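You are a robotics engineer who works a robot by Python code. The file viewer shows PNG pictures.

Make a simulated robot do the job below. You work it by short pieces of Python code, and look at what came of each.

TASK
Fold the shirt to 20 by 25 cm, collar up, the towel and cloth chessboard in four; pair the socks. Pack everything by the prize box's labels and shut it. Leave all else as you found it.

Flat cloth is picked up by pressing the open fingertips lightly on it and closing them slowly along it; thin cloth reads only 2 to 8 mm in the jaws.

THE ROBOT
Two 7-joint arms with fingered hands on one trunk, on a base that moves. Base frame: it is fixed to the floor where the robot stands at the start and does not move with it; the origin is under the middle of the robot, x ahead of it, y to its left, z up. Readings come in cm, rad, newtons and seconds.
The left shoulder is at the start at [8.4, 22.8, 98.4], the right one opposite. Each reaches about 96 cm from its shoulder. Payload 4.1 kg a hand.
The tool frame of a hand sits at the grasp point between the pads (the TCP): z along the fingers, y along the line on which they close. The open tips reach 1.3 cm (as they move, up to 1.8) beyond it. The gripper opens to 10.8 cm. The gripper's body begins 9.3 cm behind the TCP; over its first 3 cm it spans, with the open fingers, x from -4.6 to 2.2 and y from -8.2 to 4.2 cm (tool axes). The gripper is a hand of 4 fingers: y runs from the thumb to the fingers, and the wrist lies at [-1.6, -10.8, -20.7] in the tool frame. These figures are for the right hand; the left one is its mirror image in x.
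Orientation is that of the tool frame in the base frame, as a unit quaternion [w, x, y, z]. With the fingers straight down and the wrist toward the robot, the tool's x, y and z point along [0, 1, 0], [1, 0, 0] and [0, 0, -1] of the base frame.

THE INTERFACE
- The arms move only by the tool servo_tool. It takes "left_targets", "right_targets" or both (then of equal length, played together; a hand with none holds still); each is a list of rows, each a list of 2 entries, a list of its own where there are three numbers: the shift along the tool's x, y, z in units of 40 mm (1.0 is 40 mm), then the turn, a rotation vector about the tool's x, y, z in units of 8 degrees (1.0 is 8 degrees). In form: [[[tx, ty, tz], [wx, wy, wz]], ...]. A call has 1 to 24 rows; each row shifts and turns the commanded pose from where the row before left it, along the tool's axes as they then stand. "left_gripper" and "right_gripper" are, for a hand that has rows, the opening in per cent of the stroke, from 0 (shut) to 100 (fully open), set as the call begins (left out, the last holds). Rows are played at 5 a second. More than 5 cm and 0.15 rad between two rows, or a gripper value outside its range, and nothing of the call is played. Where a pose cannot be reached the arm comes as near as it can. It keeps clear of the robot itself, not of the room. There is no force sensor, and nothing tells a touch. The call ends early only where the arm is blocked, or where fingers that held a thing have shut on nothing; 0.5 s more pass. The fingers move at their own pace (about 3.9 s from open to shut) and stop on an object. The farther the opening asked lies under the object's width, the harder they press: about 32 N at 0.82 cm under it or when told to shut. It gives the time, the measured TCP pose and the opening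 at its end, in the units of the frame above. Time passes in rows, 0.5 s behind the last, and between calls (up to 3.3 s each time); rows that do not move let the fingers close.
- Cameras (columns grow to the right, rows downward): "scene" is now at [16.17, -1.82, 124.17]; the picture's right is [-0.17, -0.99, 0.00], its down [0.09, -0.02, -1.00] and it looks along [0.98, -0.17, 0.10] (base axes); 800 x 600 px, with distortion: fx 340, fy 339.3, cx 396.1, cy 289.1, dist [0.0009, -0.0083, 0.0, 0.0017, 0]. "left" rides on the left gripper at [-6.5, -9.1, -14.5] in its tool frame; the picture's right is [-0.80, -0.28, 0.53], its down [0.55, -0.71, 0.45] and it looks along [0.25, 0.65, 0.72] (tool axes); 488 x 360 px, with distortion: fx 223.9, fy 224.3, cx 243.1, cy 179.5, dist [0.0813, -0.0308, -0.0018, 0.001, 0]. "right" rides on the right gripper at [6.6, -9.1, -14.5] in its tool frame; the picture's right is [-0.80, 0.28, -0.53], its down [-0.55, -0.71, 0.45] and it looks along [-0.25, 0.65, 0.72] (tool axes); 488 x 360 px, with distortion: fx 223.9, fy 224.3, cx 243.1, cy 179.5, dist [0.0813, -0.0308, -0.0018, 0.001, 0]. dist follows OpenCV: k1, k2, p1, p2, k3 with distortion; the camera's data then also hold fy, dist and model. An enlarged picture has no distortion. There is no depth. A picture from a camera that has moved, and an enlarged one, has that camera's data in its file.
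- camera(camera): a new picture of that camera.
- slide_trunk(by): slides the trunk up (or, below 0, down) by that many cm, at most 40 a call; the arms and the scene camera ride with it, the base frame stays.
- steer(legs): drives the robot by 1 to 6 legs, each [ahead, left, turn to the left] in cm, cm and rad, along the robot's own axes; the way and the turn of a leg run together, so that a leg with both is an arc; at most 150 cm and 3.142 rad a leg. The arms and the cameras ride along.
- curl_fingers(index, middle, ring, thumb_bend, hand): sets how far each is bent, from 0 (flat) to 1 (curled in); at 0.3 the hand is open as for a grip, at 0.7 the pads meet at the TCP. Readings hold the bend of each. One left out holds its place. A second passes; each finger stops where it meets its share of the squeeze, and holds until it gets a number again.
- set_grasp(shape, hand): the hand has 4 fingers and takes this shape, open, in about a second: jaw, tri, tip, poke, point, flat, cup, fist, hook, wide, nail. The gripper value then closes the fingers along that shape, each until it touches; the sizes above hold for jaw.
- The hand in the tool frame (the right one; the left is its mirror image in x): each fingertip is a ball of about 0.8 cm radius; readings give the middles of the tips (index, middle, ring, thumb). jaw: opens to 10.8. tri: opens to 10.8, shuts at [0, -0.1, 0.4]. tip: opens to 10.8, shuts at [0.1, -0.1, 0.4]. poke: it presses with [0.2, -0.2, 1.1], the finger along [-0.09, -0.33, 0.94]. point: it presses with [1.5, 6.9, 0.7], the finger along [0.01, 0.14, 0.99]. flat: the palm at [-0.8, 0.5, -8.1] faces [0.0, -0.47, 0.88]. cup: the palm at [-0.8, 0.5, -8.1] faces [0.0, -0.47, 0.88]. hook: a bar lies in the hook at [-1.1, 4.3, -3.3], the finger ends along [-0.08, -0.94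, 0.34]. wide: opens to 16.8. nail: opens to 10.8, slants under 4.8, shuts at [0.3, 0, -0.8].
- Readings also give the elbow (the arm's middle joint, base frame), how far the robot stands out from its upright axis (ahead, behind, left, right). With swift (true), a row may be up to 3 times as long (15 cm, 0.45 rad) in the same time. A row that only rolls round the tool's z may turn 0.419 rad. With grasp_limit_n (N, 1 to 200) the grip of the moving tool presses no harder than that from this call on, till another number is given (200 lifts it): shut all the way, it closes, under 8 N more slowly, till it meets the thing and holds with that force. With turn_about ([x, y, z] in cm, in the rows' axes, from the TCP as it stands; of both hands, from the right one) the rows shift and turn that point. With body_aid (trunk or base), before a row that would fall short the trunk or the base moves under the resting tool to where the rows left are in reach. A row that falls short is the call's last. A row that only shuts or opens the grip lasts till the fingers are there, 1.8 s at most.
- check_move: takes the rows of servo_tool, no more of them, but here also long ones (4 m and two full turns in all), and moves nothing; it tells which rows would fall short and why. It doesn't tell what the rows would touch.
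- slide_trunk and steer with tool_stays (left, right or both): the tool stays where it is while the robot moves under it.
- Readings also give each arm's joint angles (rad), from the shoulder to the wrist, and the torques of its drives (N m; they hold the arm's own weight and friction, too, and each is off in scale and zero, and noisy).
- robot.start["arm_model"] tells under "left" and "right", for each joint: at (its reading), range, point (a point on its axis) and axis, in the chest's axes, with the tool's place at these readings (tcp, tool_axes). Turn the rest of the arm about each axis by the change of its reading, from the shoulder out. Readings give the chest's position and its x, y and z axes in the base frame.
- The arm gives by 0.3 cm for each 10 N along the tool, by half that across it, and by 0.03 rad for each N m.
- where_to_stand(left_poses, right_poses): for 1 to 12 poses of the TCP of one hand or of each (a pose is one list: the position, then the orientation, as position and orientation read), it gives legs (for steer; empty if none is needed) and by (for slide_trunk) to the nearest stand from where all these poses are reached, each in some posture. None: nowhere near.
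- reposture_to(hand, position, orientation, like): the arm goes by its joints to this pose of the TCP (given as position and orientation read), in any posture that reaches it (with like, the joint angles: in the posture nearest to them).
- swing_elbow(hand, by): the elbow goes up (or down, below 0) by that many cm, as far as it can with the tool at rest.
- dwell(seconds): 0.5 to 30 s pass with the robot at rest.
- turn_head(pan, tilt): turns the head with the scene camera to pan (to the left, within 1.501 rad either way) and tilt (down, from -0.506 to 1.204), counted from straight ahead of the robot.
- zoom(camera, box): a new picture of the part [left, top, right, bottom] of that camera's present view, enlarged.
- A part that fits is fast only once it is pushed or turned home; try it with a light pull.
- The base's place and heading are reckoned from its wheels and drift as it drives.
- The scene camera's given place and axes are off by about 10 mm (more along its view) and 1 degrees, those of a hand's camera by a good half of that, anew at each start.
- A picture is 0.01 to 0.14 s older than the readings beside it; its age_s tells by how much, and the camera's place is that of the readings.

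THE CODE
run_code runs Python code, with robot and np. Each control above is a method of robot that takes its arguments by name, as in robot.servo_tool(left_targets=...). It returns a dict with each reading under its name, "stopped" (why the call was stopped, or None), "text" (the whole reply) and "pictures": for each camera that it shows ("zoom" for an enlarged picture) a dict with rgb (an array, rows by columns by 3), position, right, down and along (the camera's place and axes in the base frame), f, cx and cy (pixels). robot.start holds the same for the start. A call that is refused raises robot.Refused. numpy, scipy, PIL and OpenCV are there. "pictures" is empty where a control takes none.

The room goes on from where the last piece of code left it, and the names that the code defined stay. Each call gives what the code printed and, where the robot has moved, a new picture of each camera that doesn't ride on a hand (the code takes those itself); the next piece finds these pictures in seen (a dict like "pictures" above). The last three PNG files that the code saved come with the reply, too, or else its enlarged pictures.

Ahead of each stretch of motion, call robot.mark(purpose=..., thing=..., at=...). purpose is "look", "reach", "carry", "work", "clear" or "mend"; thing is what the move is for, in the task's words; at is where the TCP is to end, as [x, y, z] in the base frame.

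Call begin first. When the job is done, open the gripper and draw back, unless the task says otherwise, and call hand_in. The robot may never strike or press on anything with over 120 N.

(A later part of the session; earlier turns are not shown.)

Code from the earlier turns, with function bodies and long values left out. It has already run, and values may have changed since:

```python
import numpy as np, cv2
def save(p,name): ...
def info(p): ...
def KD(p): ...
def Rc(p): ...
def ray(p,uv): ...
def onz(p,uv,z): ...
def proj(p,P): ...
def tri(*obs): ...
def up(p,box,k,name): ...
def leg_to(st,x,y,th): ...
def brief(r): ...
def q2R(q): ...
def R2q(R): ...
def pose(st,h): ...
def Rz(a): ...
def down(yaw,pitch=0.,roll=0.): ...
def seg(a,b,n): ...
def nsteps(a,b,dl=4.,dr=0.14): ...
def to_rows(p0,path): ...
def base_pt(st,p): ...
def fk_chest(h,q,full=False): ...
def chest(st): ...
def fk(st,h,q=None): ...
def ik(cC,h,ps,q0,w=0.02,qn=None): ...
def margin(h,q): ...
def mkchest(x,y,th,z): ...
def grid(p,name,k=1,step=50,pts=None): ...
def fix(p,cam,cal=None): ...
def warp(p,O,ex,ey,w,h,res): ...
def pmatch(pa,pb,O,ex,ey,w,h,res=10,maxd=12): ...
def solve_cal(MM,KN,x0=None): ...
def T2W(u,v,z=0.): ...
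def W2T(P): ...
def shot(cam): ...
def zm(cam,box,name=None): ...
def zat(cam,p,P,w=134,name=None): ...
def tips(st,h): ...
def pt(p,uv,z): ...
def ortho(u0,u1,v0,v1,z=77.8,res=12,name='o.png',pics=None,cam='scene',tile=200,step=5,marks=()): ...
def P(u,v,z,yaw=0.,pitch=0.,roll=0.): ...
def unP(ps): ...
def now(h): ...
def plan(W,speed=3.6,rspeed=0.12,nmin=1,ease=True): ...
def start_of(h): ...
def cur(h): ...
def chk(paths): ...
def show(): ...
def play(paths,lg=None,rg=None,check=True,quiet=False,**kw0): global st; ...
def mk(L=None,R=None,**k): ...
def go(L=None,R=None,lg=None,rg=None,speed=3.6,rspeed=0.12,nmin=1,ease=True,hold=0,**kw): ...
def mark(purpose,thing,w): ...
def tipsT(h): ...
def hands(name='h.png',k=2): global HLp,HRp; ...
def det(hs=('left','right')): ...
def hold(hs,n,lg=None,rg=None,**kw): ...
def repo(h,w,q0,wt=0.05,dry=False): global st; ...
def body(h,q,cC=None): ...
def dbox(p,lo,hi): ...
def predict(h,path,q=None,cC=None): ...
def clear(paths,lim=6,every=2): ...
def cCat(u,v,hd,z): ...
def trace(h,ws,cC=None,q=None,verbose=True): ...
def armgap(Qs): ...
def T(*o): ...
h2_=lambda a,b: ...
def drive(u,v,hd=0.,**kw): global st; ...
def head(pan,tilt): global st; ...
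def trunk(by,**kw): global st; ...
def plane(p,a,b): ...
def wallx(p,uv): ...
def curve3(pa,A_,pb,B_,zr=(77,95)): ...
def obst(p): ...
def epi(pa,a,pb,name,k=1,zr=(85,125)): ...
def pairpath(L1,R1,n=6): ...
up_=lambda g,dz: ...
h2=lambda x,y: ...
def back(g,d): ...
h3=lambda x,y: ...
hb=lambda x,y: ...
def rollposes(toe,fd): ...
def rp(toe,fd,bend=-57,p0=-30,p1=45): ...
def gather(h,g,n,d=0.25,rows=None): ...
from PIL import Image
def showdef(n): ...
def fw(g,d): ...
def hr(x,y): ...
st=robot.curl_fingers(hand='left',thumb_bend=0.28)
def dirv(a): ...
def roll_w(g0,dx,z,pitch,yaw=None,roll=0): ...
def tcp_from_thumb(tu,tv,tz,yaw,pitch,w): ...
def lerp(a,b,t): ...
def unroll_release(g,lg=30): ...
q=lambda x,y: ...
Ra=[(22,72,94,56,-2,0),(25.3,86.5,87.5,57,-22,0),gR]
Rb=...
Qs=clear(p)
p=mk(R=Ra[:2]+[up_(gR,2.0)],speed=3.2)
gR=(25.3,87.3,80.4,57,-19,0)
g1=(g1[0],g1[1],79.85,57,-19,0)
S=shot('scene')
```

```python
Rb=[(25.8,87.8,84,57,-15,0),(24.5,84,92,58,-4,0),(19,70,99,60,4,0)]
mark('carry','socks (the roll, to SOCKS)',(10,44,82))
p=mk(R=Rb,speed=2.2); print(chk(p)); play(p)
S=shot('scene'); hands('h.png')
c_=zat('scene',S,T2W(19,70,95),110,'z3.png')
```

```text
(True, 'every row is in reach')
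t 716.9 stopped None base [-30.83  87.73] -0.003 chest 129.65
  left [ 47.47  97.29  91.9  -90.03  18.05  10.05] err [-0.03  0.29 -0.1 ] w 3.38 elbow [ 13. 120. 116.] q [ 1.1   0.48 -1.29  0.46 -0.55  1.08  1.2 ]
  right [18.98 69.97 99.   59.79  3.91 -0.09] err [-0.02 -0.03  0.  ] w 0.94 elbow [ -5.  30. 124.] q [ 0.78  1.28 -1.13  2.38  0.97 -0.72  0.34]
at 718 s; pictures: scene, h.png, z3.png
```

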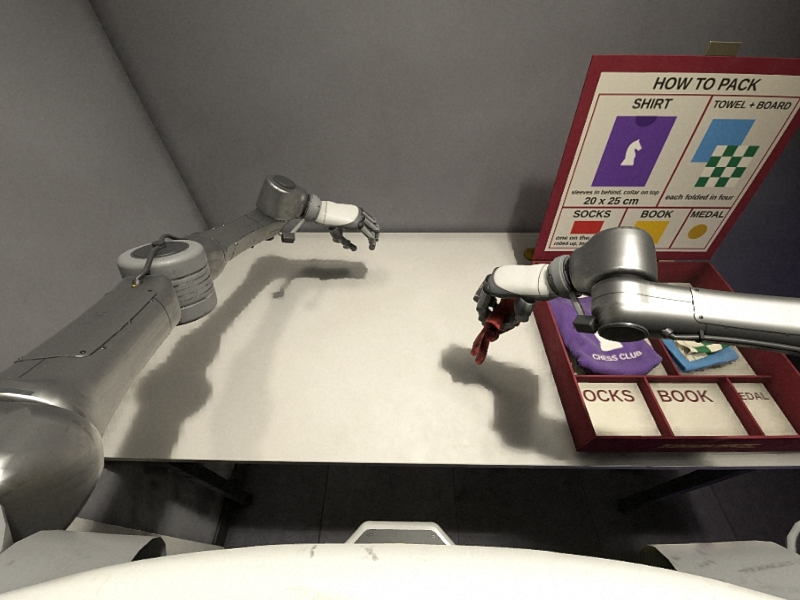

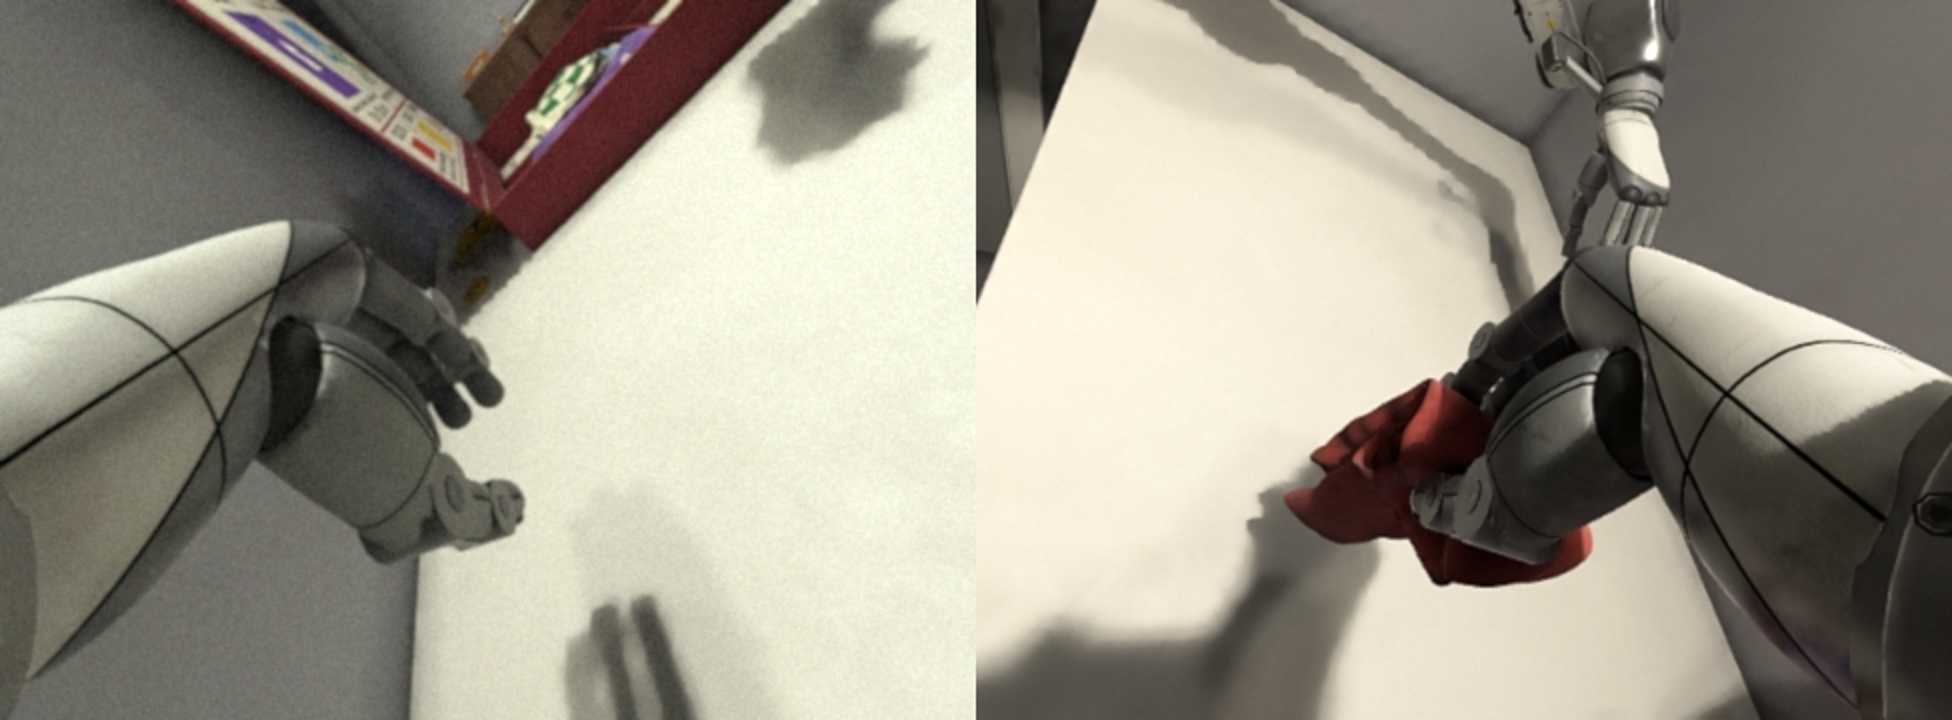

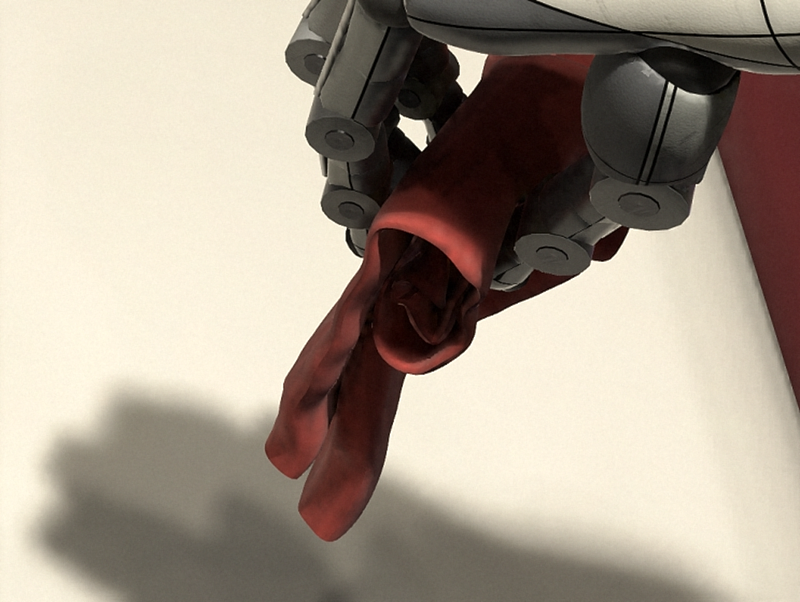

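```python
print(cCat(-30.83,87.73,0,129.65)); print(cCat(-30.83,87.73,1,129.65)[1]); print(chest(st))
showdef('drive'); showdef('trunk'); showdef('predict'); showdef('repo')
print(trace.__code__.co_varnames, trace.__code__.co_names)
```

```text
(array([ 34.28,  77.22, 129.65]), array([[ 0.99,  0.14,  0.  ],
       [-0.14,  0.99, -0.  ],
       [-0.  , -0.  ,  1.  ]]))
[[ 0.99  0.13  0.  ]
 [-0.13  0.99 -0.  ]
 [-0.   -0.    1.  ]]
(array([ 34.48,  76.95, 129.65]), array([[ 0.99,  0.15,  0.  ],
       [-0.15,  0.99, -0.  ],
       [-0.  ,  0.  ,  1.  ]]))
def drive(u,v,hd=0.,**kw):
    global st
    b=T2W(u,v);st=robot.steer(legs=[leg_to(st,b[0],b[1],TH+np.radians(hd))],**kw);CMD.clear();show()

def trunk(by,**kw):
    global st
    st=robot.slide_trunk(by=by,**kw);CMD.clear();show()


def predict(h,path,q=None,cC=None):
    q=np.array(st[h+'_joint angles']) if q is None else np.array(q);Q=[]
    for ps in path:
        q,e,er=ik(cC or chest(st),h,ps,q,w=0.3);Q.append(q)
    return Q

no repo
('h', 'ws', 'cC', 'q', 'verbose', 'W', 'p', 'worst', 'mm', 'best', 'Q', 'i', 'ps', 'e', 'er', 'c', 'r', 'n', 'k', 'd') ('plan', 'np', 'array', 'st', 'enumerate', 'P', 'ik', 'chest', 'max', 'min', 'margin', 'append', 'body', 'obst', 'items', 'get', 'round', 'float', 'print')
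at 718 s; pictures: none, as the robot has not moved
```

```python
qL=np.array(st['left_joint angles'])
def qat(h,w,cC,q0):
    q=np.array(q0)
    for _ in range(6): q,e,er=ik(cC,h,P(*w),q,w=0.3)
    return q,e,er
for b in [(-24,62,-45),(-24,66,-50),(-26,66,-55),(-24,70,-55),(-22,70,-45),(-27,60,-50)]:
  for yaw,rl in ((-95,5),(-90,0)):
    # carry the posture along the drive
    q=qL.copy()
    for t in np.linspace(0,1,12):
        cC=cCat(-30.8+(b[0]+30.8)*t,87.7+(b[1]-87.7)*t,b[2]*t,129.6)
        q,e,er=ik(cC,'left',P(47.5,97,92,-90,18,10),q,w=0.3)
    ws=[(47.5,97,92,-90,18,10),(58,68,88,yaw,8,rl),(59.7,50,83,yaw,2,rl),(59.7,47.3,78.9,yaw,0,rl)]
    print(b,yaw,rl,end=' '); r=trace('left',ws,cC,q)
```

```text
(-24, 62, -45) -95 5 left err 0.01 margin 0.44 end q [ 0.78  0.87 -1.27  0.48 -0.58  0.85  1.39] elbow [ 33.  72. 113.] {}
(-24, 62, -45) -90 0 left err 0.01 margin 0.32 end q [ 0.81  0.82 -1.3   0.36 -0.53  0.92  1.47] elbow [ 33.  71. 113.] {('cam', 'lid'): (2.6, 10)}
(-24, 66, -50) -95 5 left err 0.01 margin 0.24 end q [ 0.74  0.92 -1.23  0.51 -0.58  0.81  1.43] elbow [ 34.  74. 113.] {}
(-24, 66, -50) -90 0 left err 0.01 margin 0.24 end q [ 0.76  0.88 -1.26  0.41 -0.54  0.87  1.51] elbow [ 34.  72. 113.] {('cam', 'lid'): (2.6, 10)}
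(-26, 66, -55) -95 5 left err 0.01 margin 0.20 end q [ 0.67  0.97 -1.2   0.43 -0.49  0.86  1.36] elbow [ 33.  72. 113.] {}
(-26, 66, -55) -90 0 left err 0.02 margin 0.20 end q [ 0.71  0.91 -1.25  0.28 -0.44  0.95  1.43] elbow [ 32.  69. 112.] {('cam', 'lid'): (2.6, 10)}
(-24, 70, -55) -95 5 left err 0.01 margin 0.08 end q [ 0.69  0.96 -1.19  0.53 -0.58  0.78  1.46] elbow [ 35.  75. 113.] {}
(-24, 70, -55) -90 0 left err 0.01 margin 0.08 end q [ 0.71  0.92 -1.21  0.43 -0.54  0.85  1.54] elbow [ 35.  73. 113.] {('cam', 'lid'): (2.6, 10)}
(-22, 70, -45) -95 5 left err 0.01 margin 0.31 end q [ 0.86  0.74 -1.28  0.4  -0.66  0.81  1.49] elbow [ 35.  75. 113.] {('wrist', 'lid'): (3.0, 10)}
(-22, 70, -45) -90 0 left err 0.03 margin 0.23 end q [ 0.88  0.68 -1.31  0.26 -0.6   0.89  1.55] elbow [ 34.  73. 112.] {('cam', 'lid'): (2.6, 10)}
(-27, 60, -50) -95 5 left err 0.02 margin 0.24 end q [ 0.73  0.89 -1.27  0.28 -0.44  0.97  1.26] elbow [ 31.  67. 112.] {}
(-27, 60, -50) -90 0 left err 0.25 margin 0.18 end q [ 0.8   0.86 -1.82  0.21  0.12  1.01  1.3 ] elbow [ 31.  66. 112.] {('cam', 'lid'): (2.6, 10)}
at 718 s; pictures: none, as the robot has not moved
```

```python
mark('reach','medal',(59.7,47.3,79))
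drive(-24,62,-45,tool_stays='left')
print(st['text'][:200])
S=shot('scene'); hands('h.png')
```

```text
t 724.7 stopped None base [-24.41  62.11] -0.789 chest 129.71
  left [ 47.    97.48  91.86 -89.92  18.17  10.04] err [0. 0. 0.] w 3.38 elbow [ 19. 106. 129.] q [-0.67  1.53 -0.48  1.07  0.29  1.22  0.53]
  right [-1.6  14.67 99.02 14.95  3.81 -0.14] err [0. 0. 0.] w 0.94 elbow [-46.   3. 124.] q [ 0.78  1.28 -1.13  2.37  0.98 -0.72  0.33]
time_s: 724.7
left_position: [112.24, 75.71, 91.86]
left_orientation: [0.163, 0.982, -0.056, 0.075]
left_width: 3.38
left_shape: jaw
left_bend: [0.58, 0.58, 0.58, 0.57]
left_fingertips: [[-0.92, 2.39,
at 725 s; pictures: scene, h.png
```

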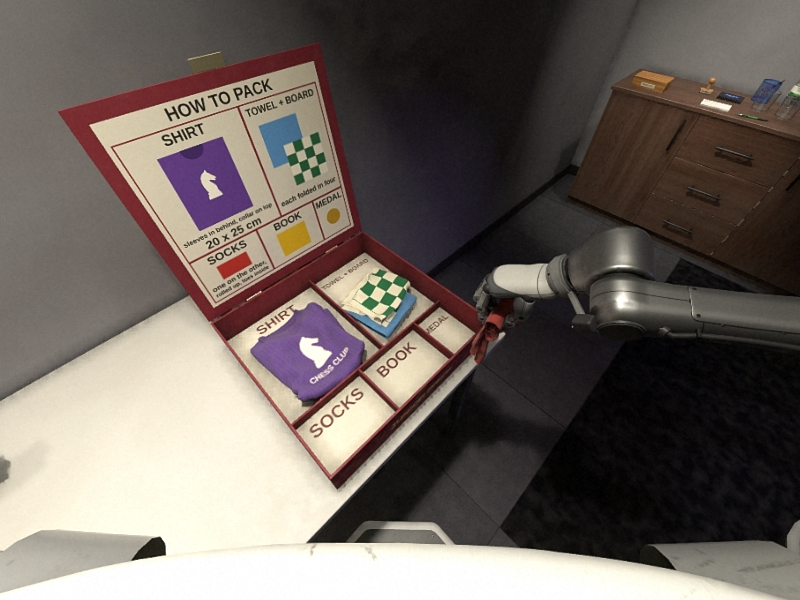

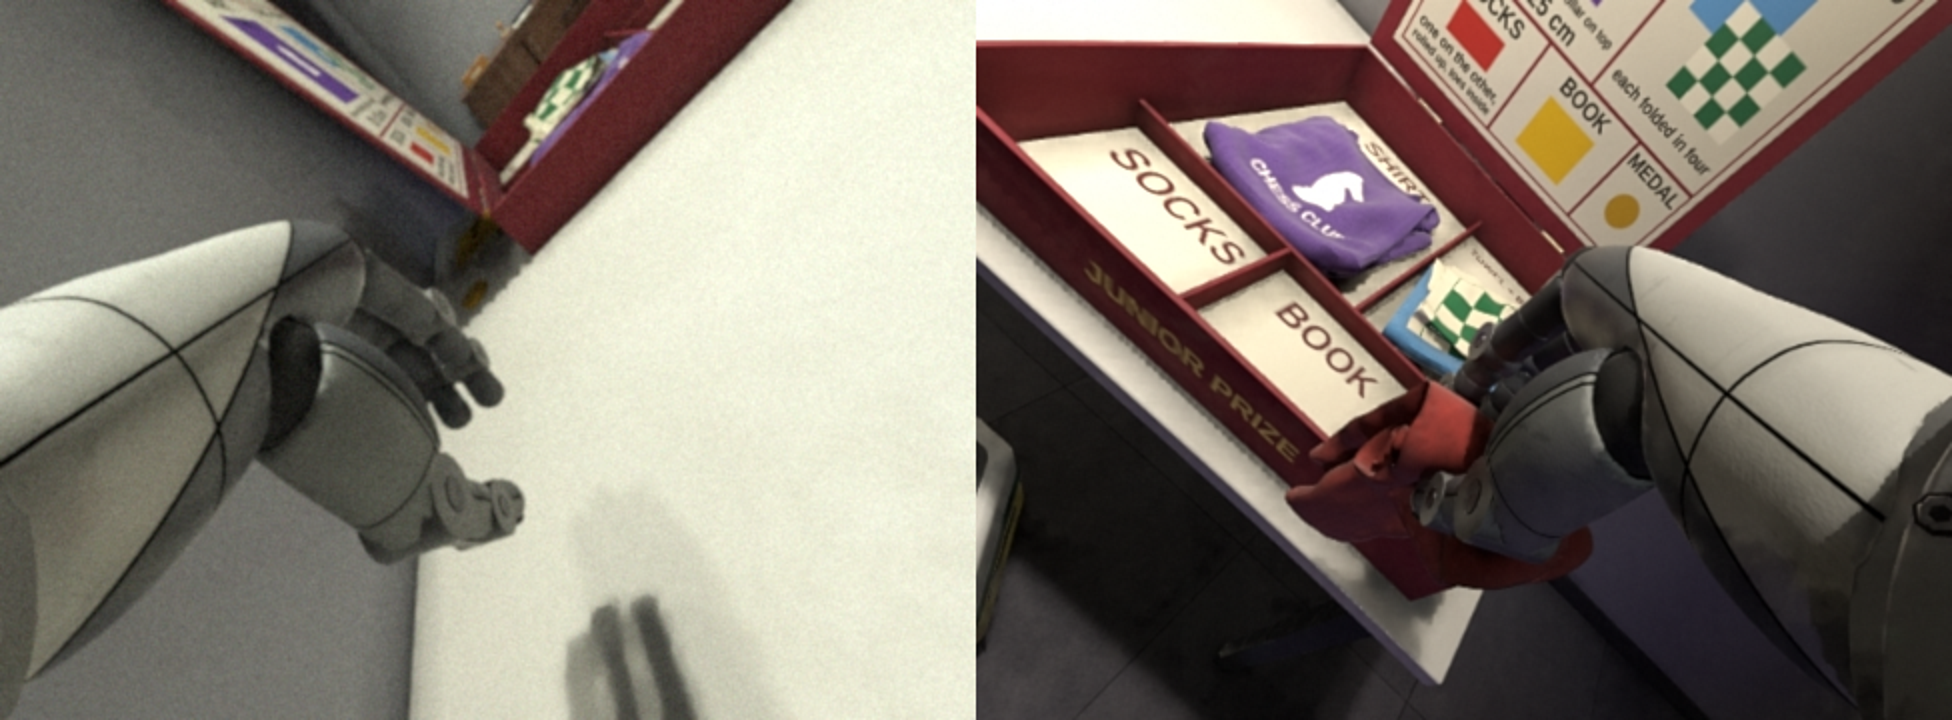

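```python
Lm=[(55,78,90,-93,14,7),(59,60,85.5,-95,6,5)]
p=mk(L=Lm,speed=3.2); print(chk(p)); clear(p)
play(p,lg=65)
S=shot('scene'); hands('h.png')
HLz=zm('left',(150,60,330,240),'z.png')
im=np.clip((HLz['rgb'].astype(float)/255)**0.65*255*1.1,0,255).astype(np.uint8)
Image.fromarray(im).resize((im.shape[1]*2,im.shape[0]*2),Image.LANCZOS).save('z.png')
```

```text
(True, 'every row is in reach')
 clear left {('wrist', 'backwall'): (5.6, 12)} end q [ 0.56  1.22 -1.11  0.86 -0.45  0.86  1.29] min margin 0.61
t 729.2 stopped None base [-24.41  62.12] -0.789 chest 129.71
  left [ 59.04  59.8   85.51 -94.94   5.9    4.96] err [ 0.04 -0.2   0.01] w 7.01 elbow [ 32.  87. 119.] q [ 0.55  1.23 -1.11  0.88 -0.45  0.84  1.29]
  right [-1.6  14.67 99.04 14.95  3.81 -0.14] err [0. 0. 0.] w 0.94 elbow [-47.   3. 124.] q [ 0.78  1.28 -1.13  2.38  0.97 -0.72  0.34]
at 729 s; pictures: scene, h.png, z.png
```

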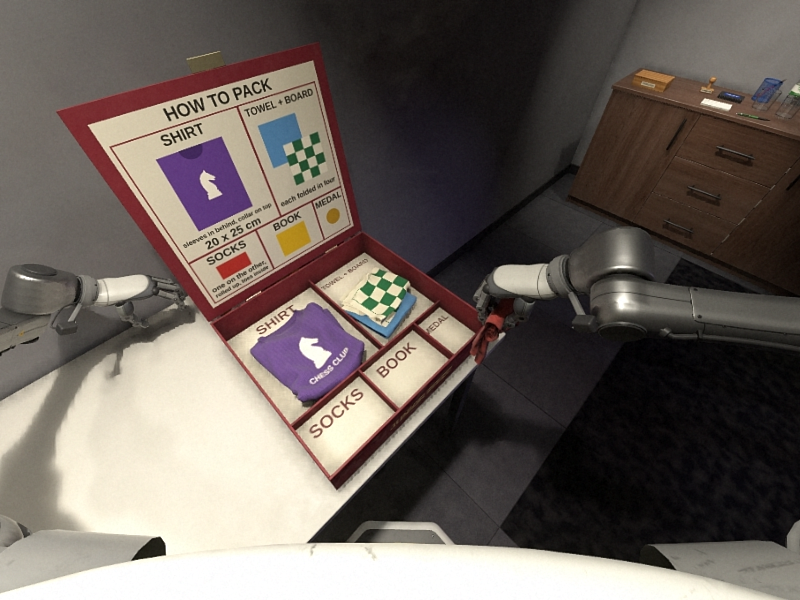

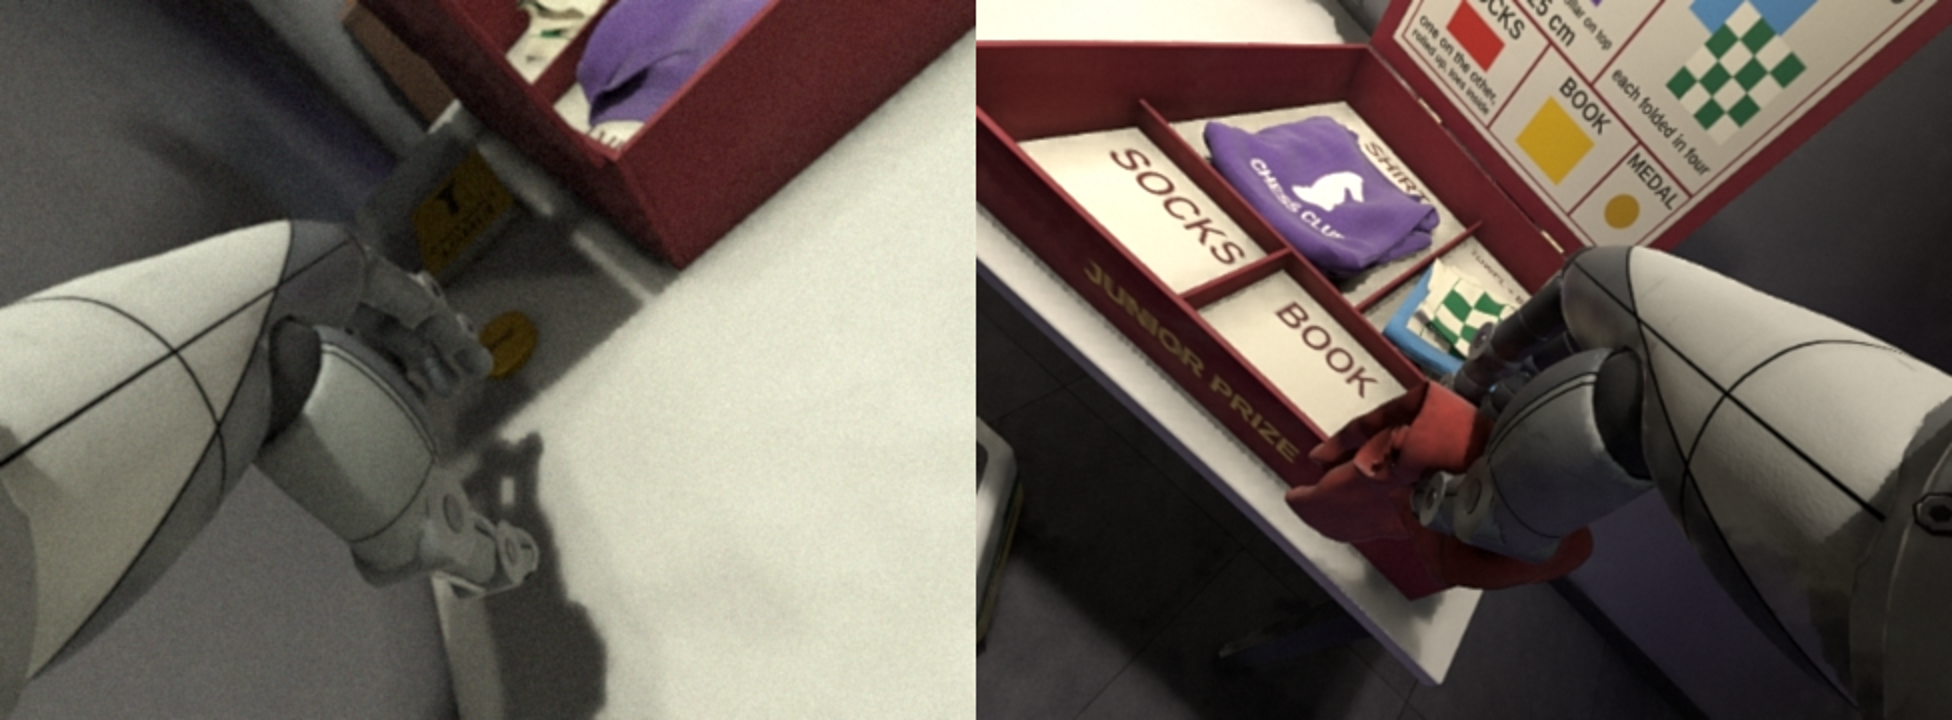

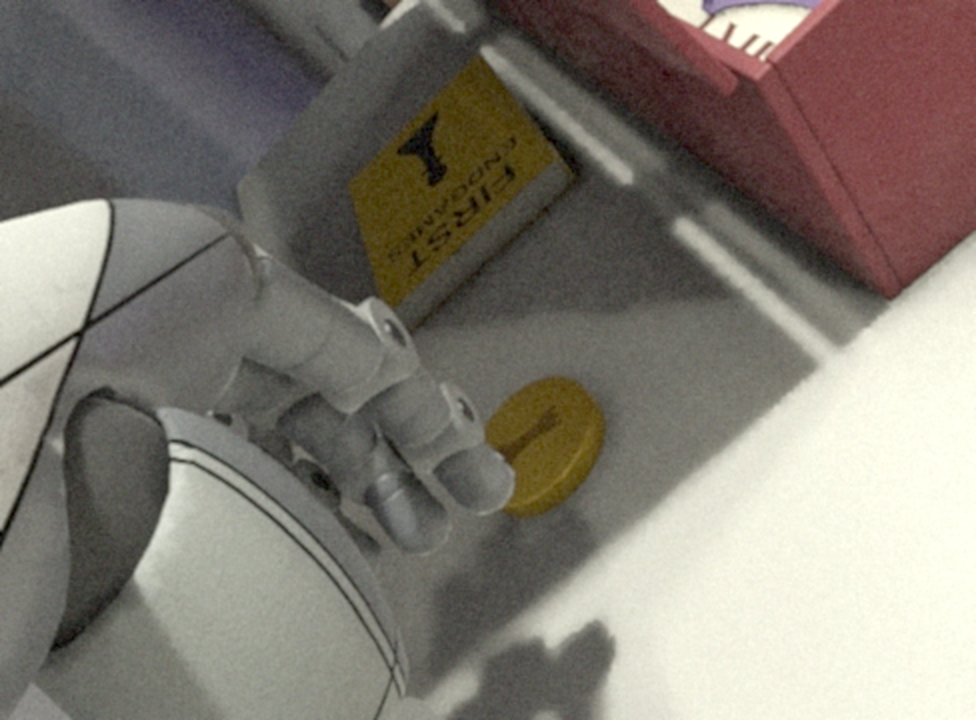

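```python
q=lambda x,y:(x/2,y/2)
print('cam',W2T(HLz['position']))
print('box corner',pt(HLz,q(893,297),77.6),'table corner',pt(HLz,q(240,182),77.6), 'box far corner',pt(HLz,q(487,8),77.6))
print('book bottom',pt(HLz,q(576,178),77.6),pt(HLz,q(416,328),77.6))
for z in (79.0,79.2): print(z,'book top',pt(HLz,q(560,157),z),pt(HLz,q(480,54),z),pt(HLz,q(349,185),z),pt(HLz,q(392,308),z))
def fitc(Pts):
    A=np.c_[2*Pts[:,:2],np.ones(len(Pts))];b=(Pts[:,:2]**2).sum(1);s=np.linalg.lstsq(A,b,rcond=None)[0];return s[:2],np.sqrt(s[2]+s[0]**2+s[1]**2)
top=[(487,428),(510,398),(535,382),(560,378),(585,390),(597,415),(588,447),(565,475),(540,494),(515,501)]
bot=[(605,435),(595,465),(572,493),(548,510),(525,517)]
for z in (78.3,78.5,78.7): print(z,fitc(np.array([pt(HLz,q(*p_),z) for p_ in top])))
Pb=np.array([pt(HLz,q(*p_),77.6) for p_ in bot]); print(Pb)
ortho(44,74,0,60,z=78.5,res=16,name='o.png',pics=[HLz])
```

```text
cam [52.41 71.1  98.57]
box corner [47.31 52.17 77.6 ] table corner [69.06  0.18 77.6 ] box far corner [47.99 13.34 77.6 ]
book bottom [51.22 35.02 77.6 ] [61.01 34.58 77.6 ]
79.0 book top [51.16 35.26 79.  ] [50.34 21.07 79.  ] [60.43 20.25 79.  ] [61.09 34.2  79.  ]
79.2 book top [51.18 35.63 79.2 ] [50.36 21.58 79.2 ] [60.35 20.77 79.2 ] [61.01 34.58 79.2 ]
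78.3 (array([58.45, 46.96]), np.float64(2.5615922227283794))
78.5 (array([58.39, 47.2 ]), np.float64(2.5363133628812564))
78.7 (array([58.33, 47.44]), np.float64(2.511034503035057))
[[56.42 48.55 77.6 ]
 [57.26 49.33 77.6 ]
 [58.44 49.62 77.6 ]
 [59.47 49.48 77.6 ]
 [60.33 48.99 77.6 ]]
at 729 s; pictures: o.png
```

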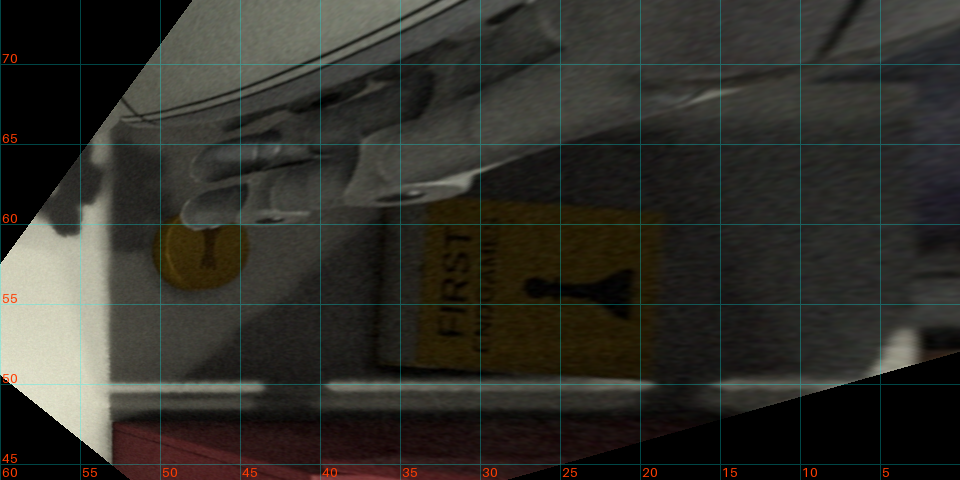

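```python
gM=(58.3,47.15,79.05,-95,0.5,1)
Lm=[(58.6,51,84,-95,2,2),(58.3,47.4,82,-95,0.5,1),up_(gM,1.3)]
p=mk(L=Lm,speed=2.0); print(chk(p)); clear(p)
play(p)
hands('h.png')
HLz=zm('left',(190,160,310,310),'z.png')
im=np.clip((HLz['rgb'].astype(float)/255)**0.65*255*1.1,0,255).astype(np.uint8)
Image.fromarray(im).resize((im.shape[1]*2,im.shape[0]*2),Image.LANCZOS).save('z.png')
print(tipsT('left'))
```

```text
(True, 'every row is in reach')
 clear left {('wrist', 'backwall'): (5.3, 8), ('palm', 'lid'): (4.1, 4), ('wrist', 'lid'): (2.9, 8), ('cuff', 'lid'): (3.9, 6), ('thenar', 'lid'): (5.5, 6), ('cam', 'lid'): (3.1, 8)} end q [ 0.81  0.89 -1.32  0.5  -0.55  0.9   1.45] min margin 0.46
t 731.6 stopped None base [-24.41  62.12] -0.789 chest 129.71
  left [ 58.38  46.89  80.45 -94.78   0.78   1.24] err [ 0.08 -0.26  0.1 ] w 7.01 elbow [ 33.  73. 115.] q [ 0.8   0.91 -1.3   0.54 -0.55  0.88  1.45]
  right [-1.64 14.64 99.03 14.95  3.81 -0.14] err [0. 0. 0.] w 0.94 elbow [-47.   3. 124.] q [ 0.78  1.28 -1.13  2.38  0.97 -0.72  0.34]
[[57.17 42.75 80.13]
 [59.03 42.55 80.1 ]
 [60.73 42.38 80.56]
 [59.22 51.14 80.11]]
at 732 s; pictures: scene, h.png, z.png
```

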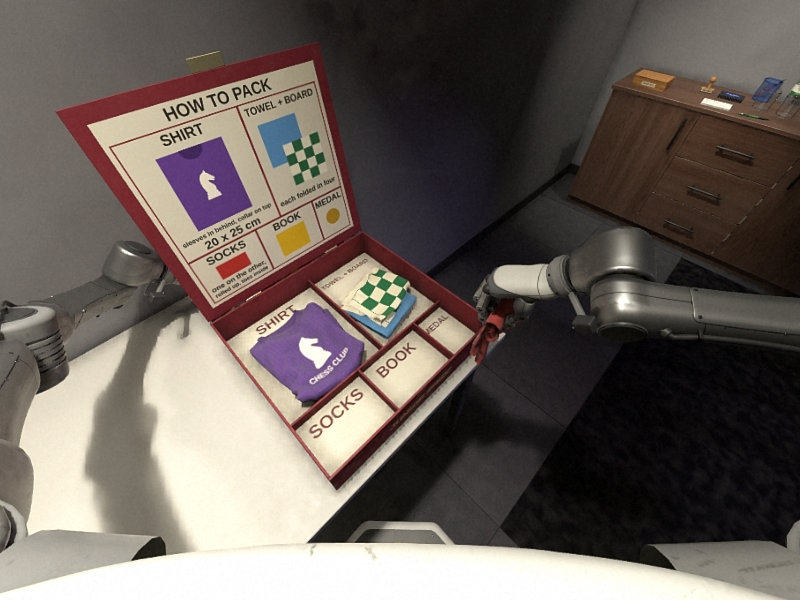

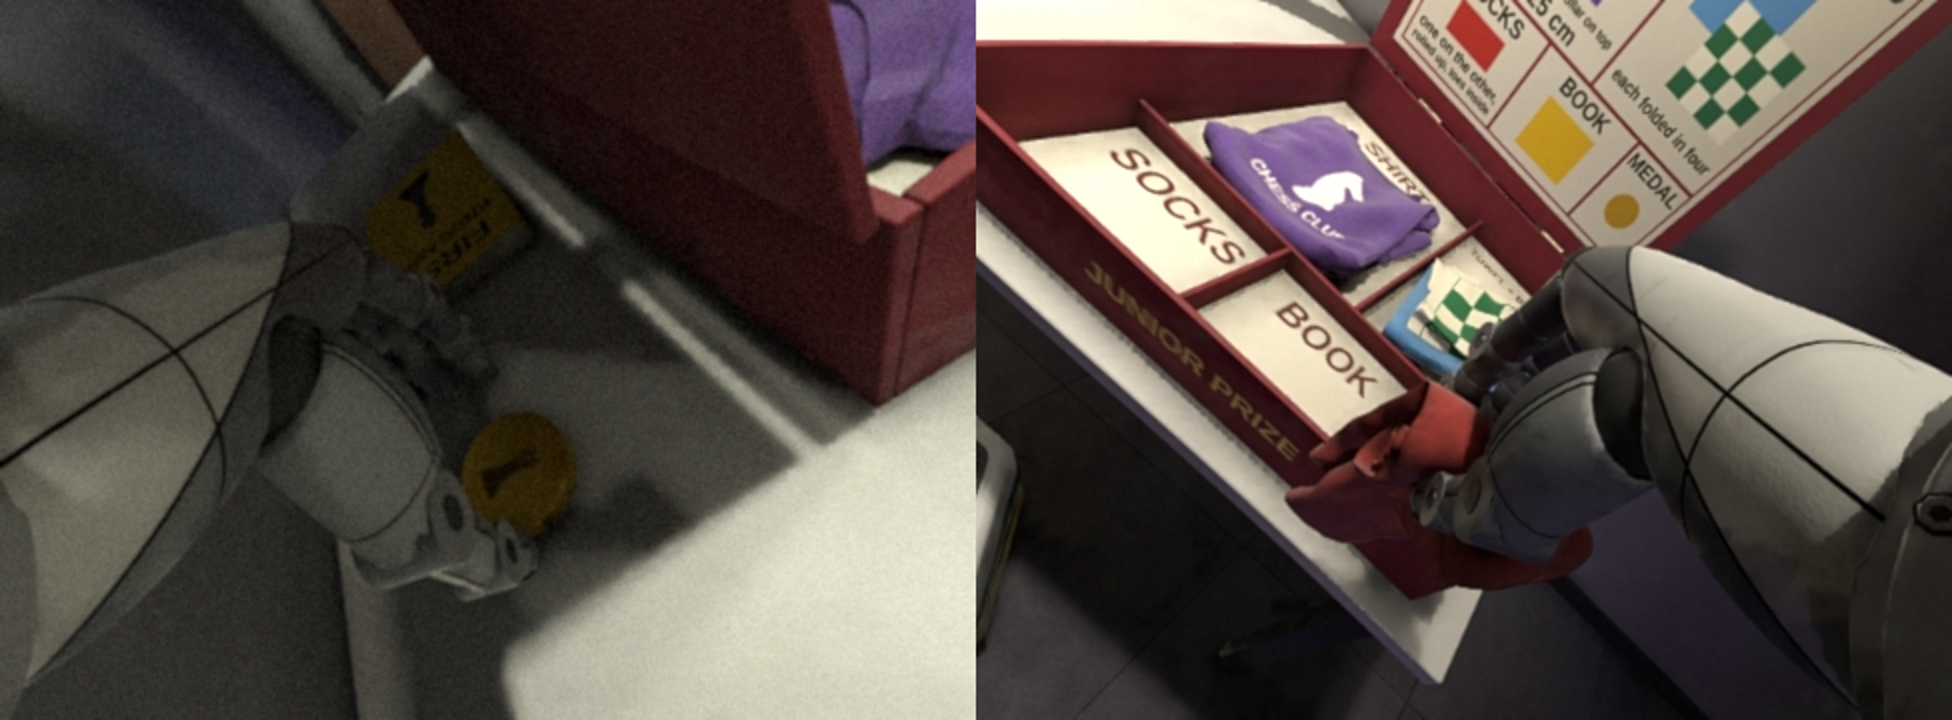

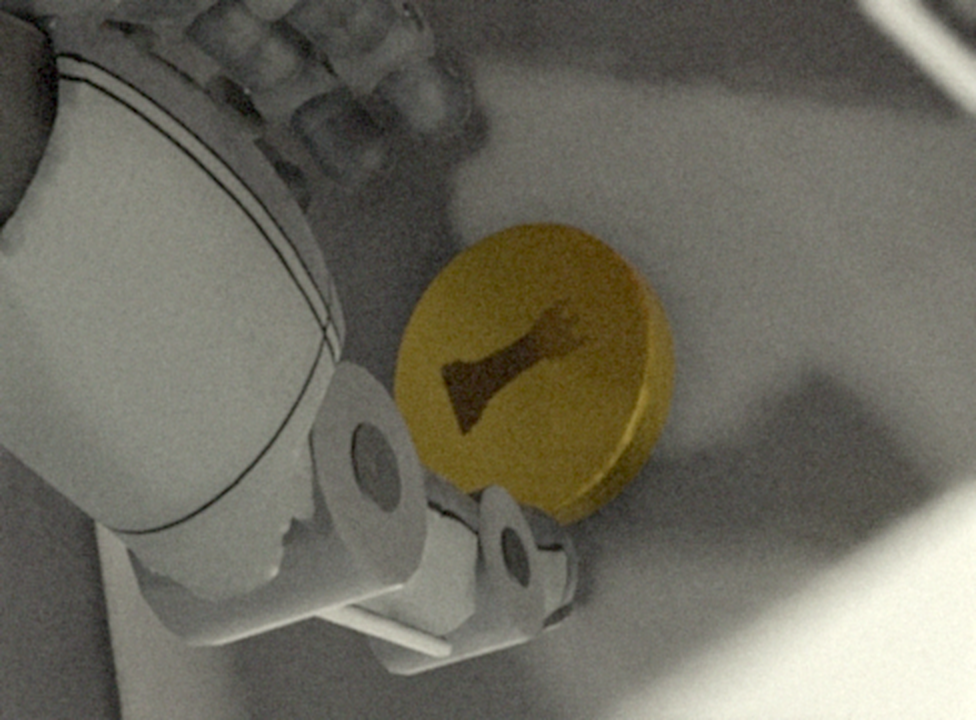

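```python
top=[(397,385),(410,325),(440,275),(485,238),(540,223),(595,238),(630,275),(648,330),(643,395),(615,455),(575,497)]
for z in (78.3,78.5,78.7,78.9): print(z,fitc(np.array([pt(HLz,q(*p_),z) for p_ in top])))
bot=[(673,355),(670,405),(652,455),(620,493),(575,522)]
for z in (77.6,77.9): print(z,fitc(np.array([pt(HLz,q(*p_),z) for p_ in bot])))
tp=tipsT('left')
print('index ray',pt(HLz,q(432,97),tp[0][2]),'told',tp[0]); print('middle',pt(HLz,q(345,140),tp[1][2]),tp[1])
```

```text
78.3 (array([58.66, 47.11]), np.float64(2.624050581409304))
78.5 (array([58.59, 47.23]), np.float64(2.5923858504611332))
78.7 (array([58.52, 47.35]), np.float64(2.5607211195131656))
78.9 (array([58.44, 47.46]), np.float64(2.5290563885645096))
77.6 (array([58.59, 47.33]), np.float64(2.5548730592167668))
77.9 (array([58.48, 47.5 ]), np.float64(2.5105021255887134))
index ray [57.17 42.46 80.13] told [57.17 42.75 80.13]
middle [59.22 41.8  80.1 ] [59.03 42.55 80.1 ]
at 732 s; pictures: none, as the robot has not moved
```

```python
gM=(58.3,47.6,78.95,-95,0.3,1)
go(L=[gM],speed=0.6,hold=1)
print(tipsT('left'))
```

```text
t 732.7 stopped None base [-24.41  62.12] -0.789 chest 129.72
  left [ 58.4   47.25  79.24 -94.76   0.36   0.85] err [ 0.1  -0.35  0.29] w 7.01 elbow [ 33.  72. 113.] q [ 0.8   0.86 -1.31  0.44 -0.53  0.92  1.42]
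  right [-1.73 14.62 99.04 14.95  3.89 -0.07] err [0. 0. 0.] w 0.94 elbow [-47.   3. 124.] q [ 0.78  1.28 -1.13  2.38  0.97 -0.72  0.34]
[[57.19 43.11 78.89]
 [59.05 42.91 78.85]
 [60.75 42.74 79.3 ]
 [59.24 51.5  78.93]]
at 733 s; pictures: scene
```

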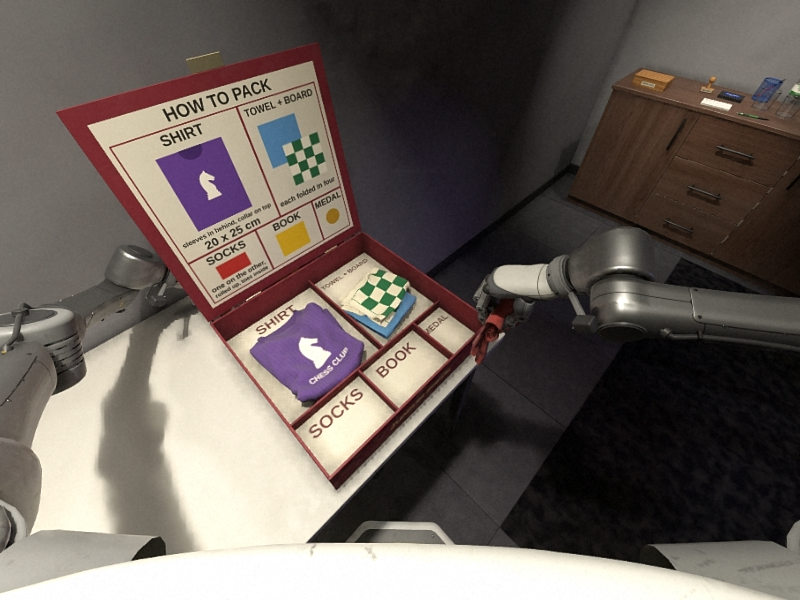

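```python
g=(gM[0],gM[1],79.1,-95,0.3,1)
play({'left':[P(*g)]*7},lg=30,grasp_limit_n=12)
print(st['left_bend'],tipsT('left'))
HLz=zm('left',(190,160,310,310),'z.png')
im=np.clip((HLz['rgb'].astype(float)/255)**0.65*255*1.1,0,255).astype(np.uint8)
Image.fromarray(im).resize((im.shape[1]*2,im.shape[0]*2),Image.LANCZOS).save('z.png')
```

```text
t 734.6 stopped None base [-24.41  62.12] -0.789 chest 129.71
  left [ 58.47  47.27  79.29 -94.64   0.49   0.75] err [ 0.17 -0.33  0.19] w 4.22 elbow [ 33.  72. 113.] q [ 0.8   0.86 -1.31  0.45 -0.53  0.92  1.42]
  right [-1.66 14.63 99.03 14.95  3.81 -0.14] err [0. 0. 0.] w 0.94 elbow [-47.   3. 124.] q [ 0.78  1.28 -1.13  2.38  0.97 -0.72  0.34]
[0.55, 0.56, 0.6, 0.55] [[57.33 44.53 78.93]
 [59.17 44.55 78.85]
 [61.04 45.   79.3 ]
 [59.01 50.39 79.01]]
at 735 s; pictures: scene, z.png
```

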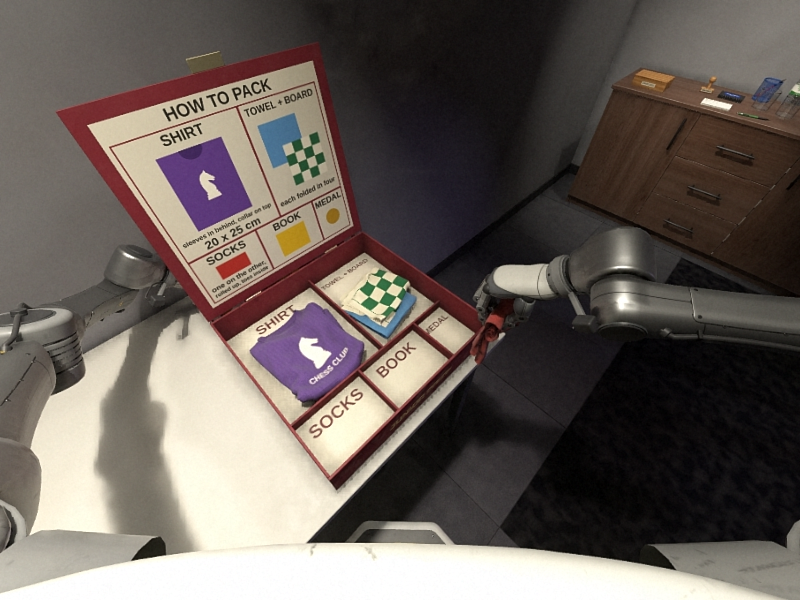

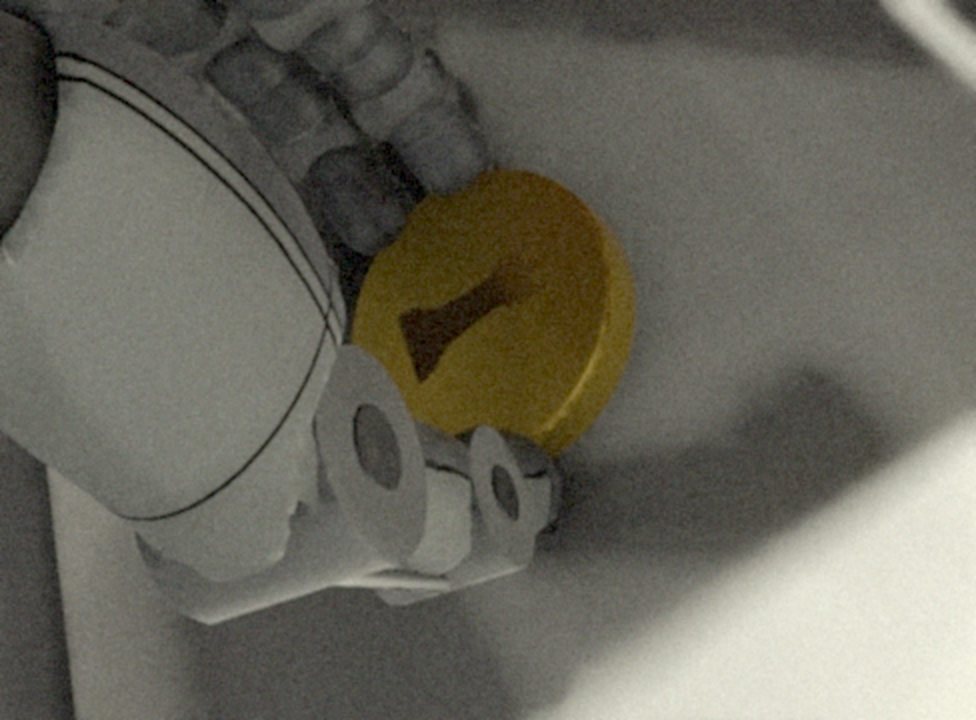

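```python
mark('carry','medal (to MEDAL)',(10.5,11,80))
play({'left':[P(g[0],g[1]+0.02*i,79.1+dz,-95,0.3,1) for i,dz in enumerate((0.3,0.7,1.2,1.8,2.4))]})
print(st['left_bend'],tipsT('left'))
HLz=zm('left',(190,160,310,310),'z.png')
im=np.clip((HLz['rgb'].astype(float)/255)**0.65*255*1.1,0,255).astype(np.uint8)
Image.fromarray(im).resize((im.shape[1]*2,im.shape[0]*2),Image.LANCZOS).save('z.png')
```

```text
t 736.1 stopped None base [-24.41  62.12] -0.789 chest 129.71
  left [ 58.39  47.49  81.54 -94.76   0.49   0.75] err [ 0.09 -0.19  0.04] w 4.07 elbow [ 34.  74. 116.] q [ 0.8   0.95 -1.31  0.59 -0.57  0.88  1.49]
  right [-1.63 14.66 99.03 14.95  3.81 -0.14] err [0. 0. 0.] w 0.94 elbow [-47.   3. 124.] q [ 0.78  1.28 -1.13  2.38  0.97 -0.72  0.34]
[0.55, 0.56, 0.6, 0.55] [[57.3  44.82 81.09]
 [59.1  44.77 81.1 ]
 [60.96 45.22 81.55]
 [58.95 50.61 81.26]]
at 736 s; pictures: scene, z.png
```

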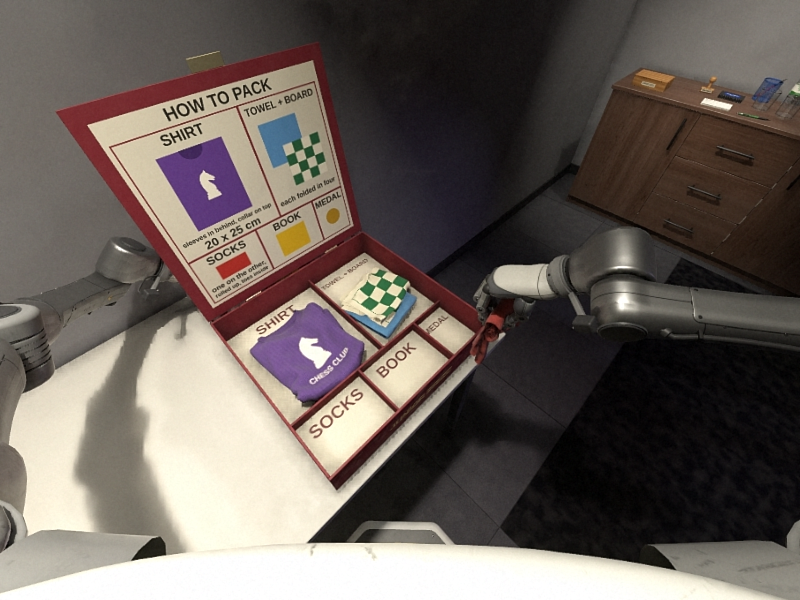

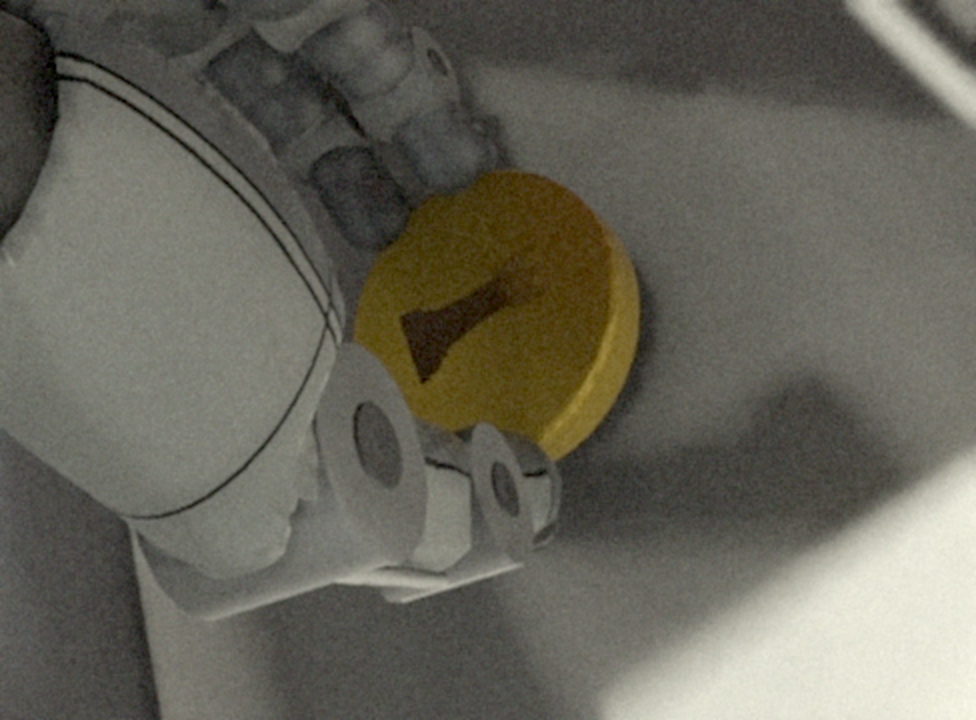

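```python
S=shot('scene')
ortho(-4,26,0,58,z=78.4,res=18,name='o.png')
for hd in (70,80,90):
    s=lambda d,z,pt_:(10.0+d*np.cos(np.radians(hd)),43+d*np.sin(np.radians(hd)),z,hd,pt_,0)
    Rb=[(4,26,98.5,hd-30,5,0),s(-4,94,8),s(-4,89.5,10),s(0,85,15),s(2,82,22)]
    p=mk(R=Rb,speed=2.5); print(hd,chk(p)); Qs=clear(p)
```

```text
70 (True, 'every row is in reach')
 clear right {('thenar', 'box'): (2.9, 16), ('wrist', 'box'): (4.9, 16), ('cuff', 'box'): (4.9, 16), ('palm', 'box'): (4.6, 16), ('cam', 'box'): (5.2, 16)} end q [ 0.81  0.47 -1.37  1.83  1.61 -0.65 -0.91] min margin 0.14
80 (True, 'every row is in reach')
 clear right {('thenar', 'box'): (3.8, 16), ('wrist', 'box'): (5.9, 16), ('cuff', 'box'): (6.0, 16), ('palm', 'box'): (5.3, 16), ('cam', 'box'): (4.5, 16)} end q [ 0.83  0.41 -1.31  1.74  1.78 -0.84 -1.13] min margin 0.15
90 (True, 'every row is in reach')
 clear right {('thenar', 'box'): (4.8, 18), ('cam', 'box'): (4.3, 18)} end q [ 0.86  0.35 -1.28  1.63  1.88 -1.02 -1.3 ] min margin 0.16
at 736 s; pictures: scene, o.png
```

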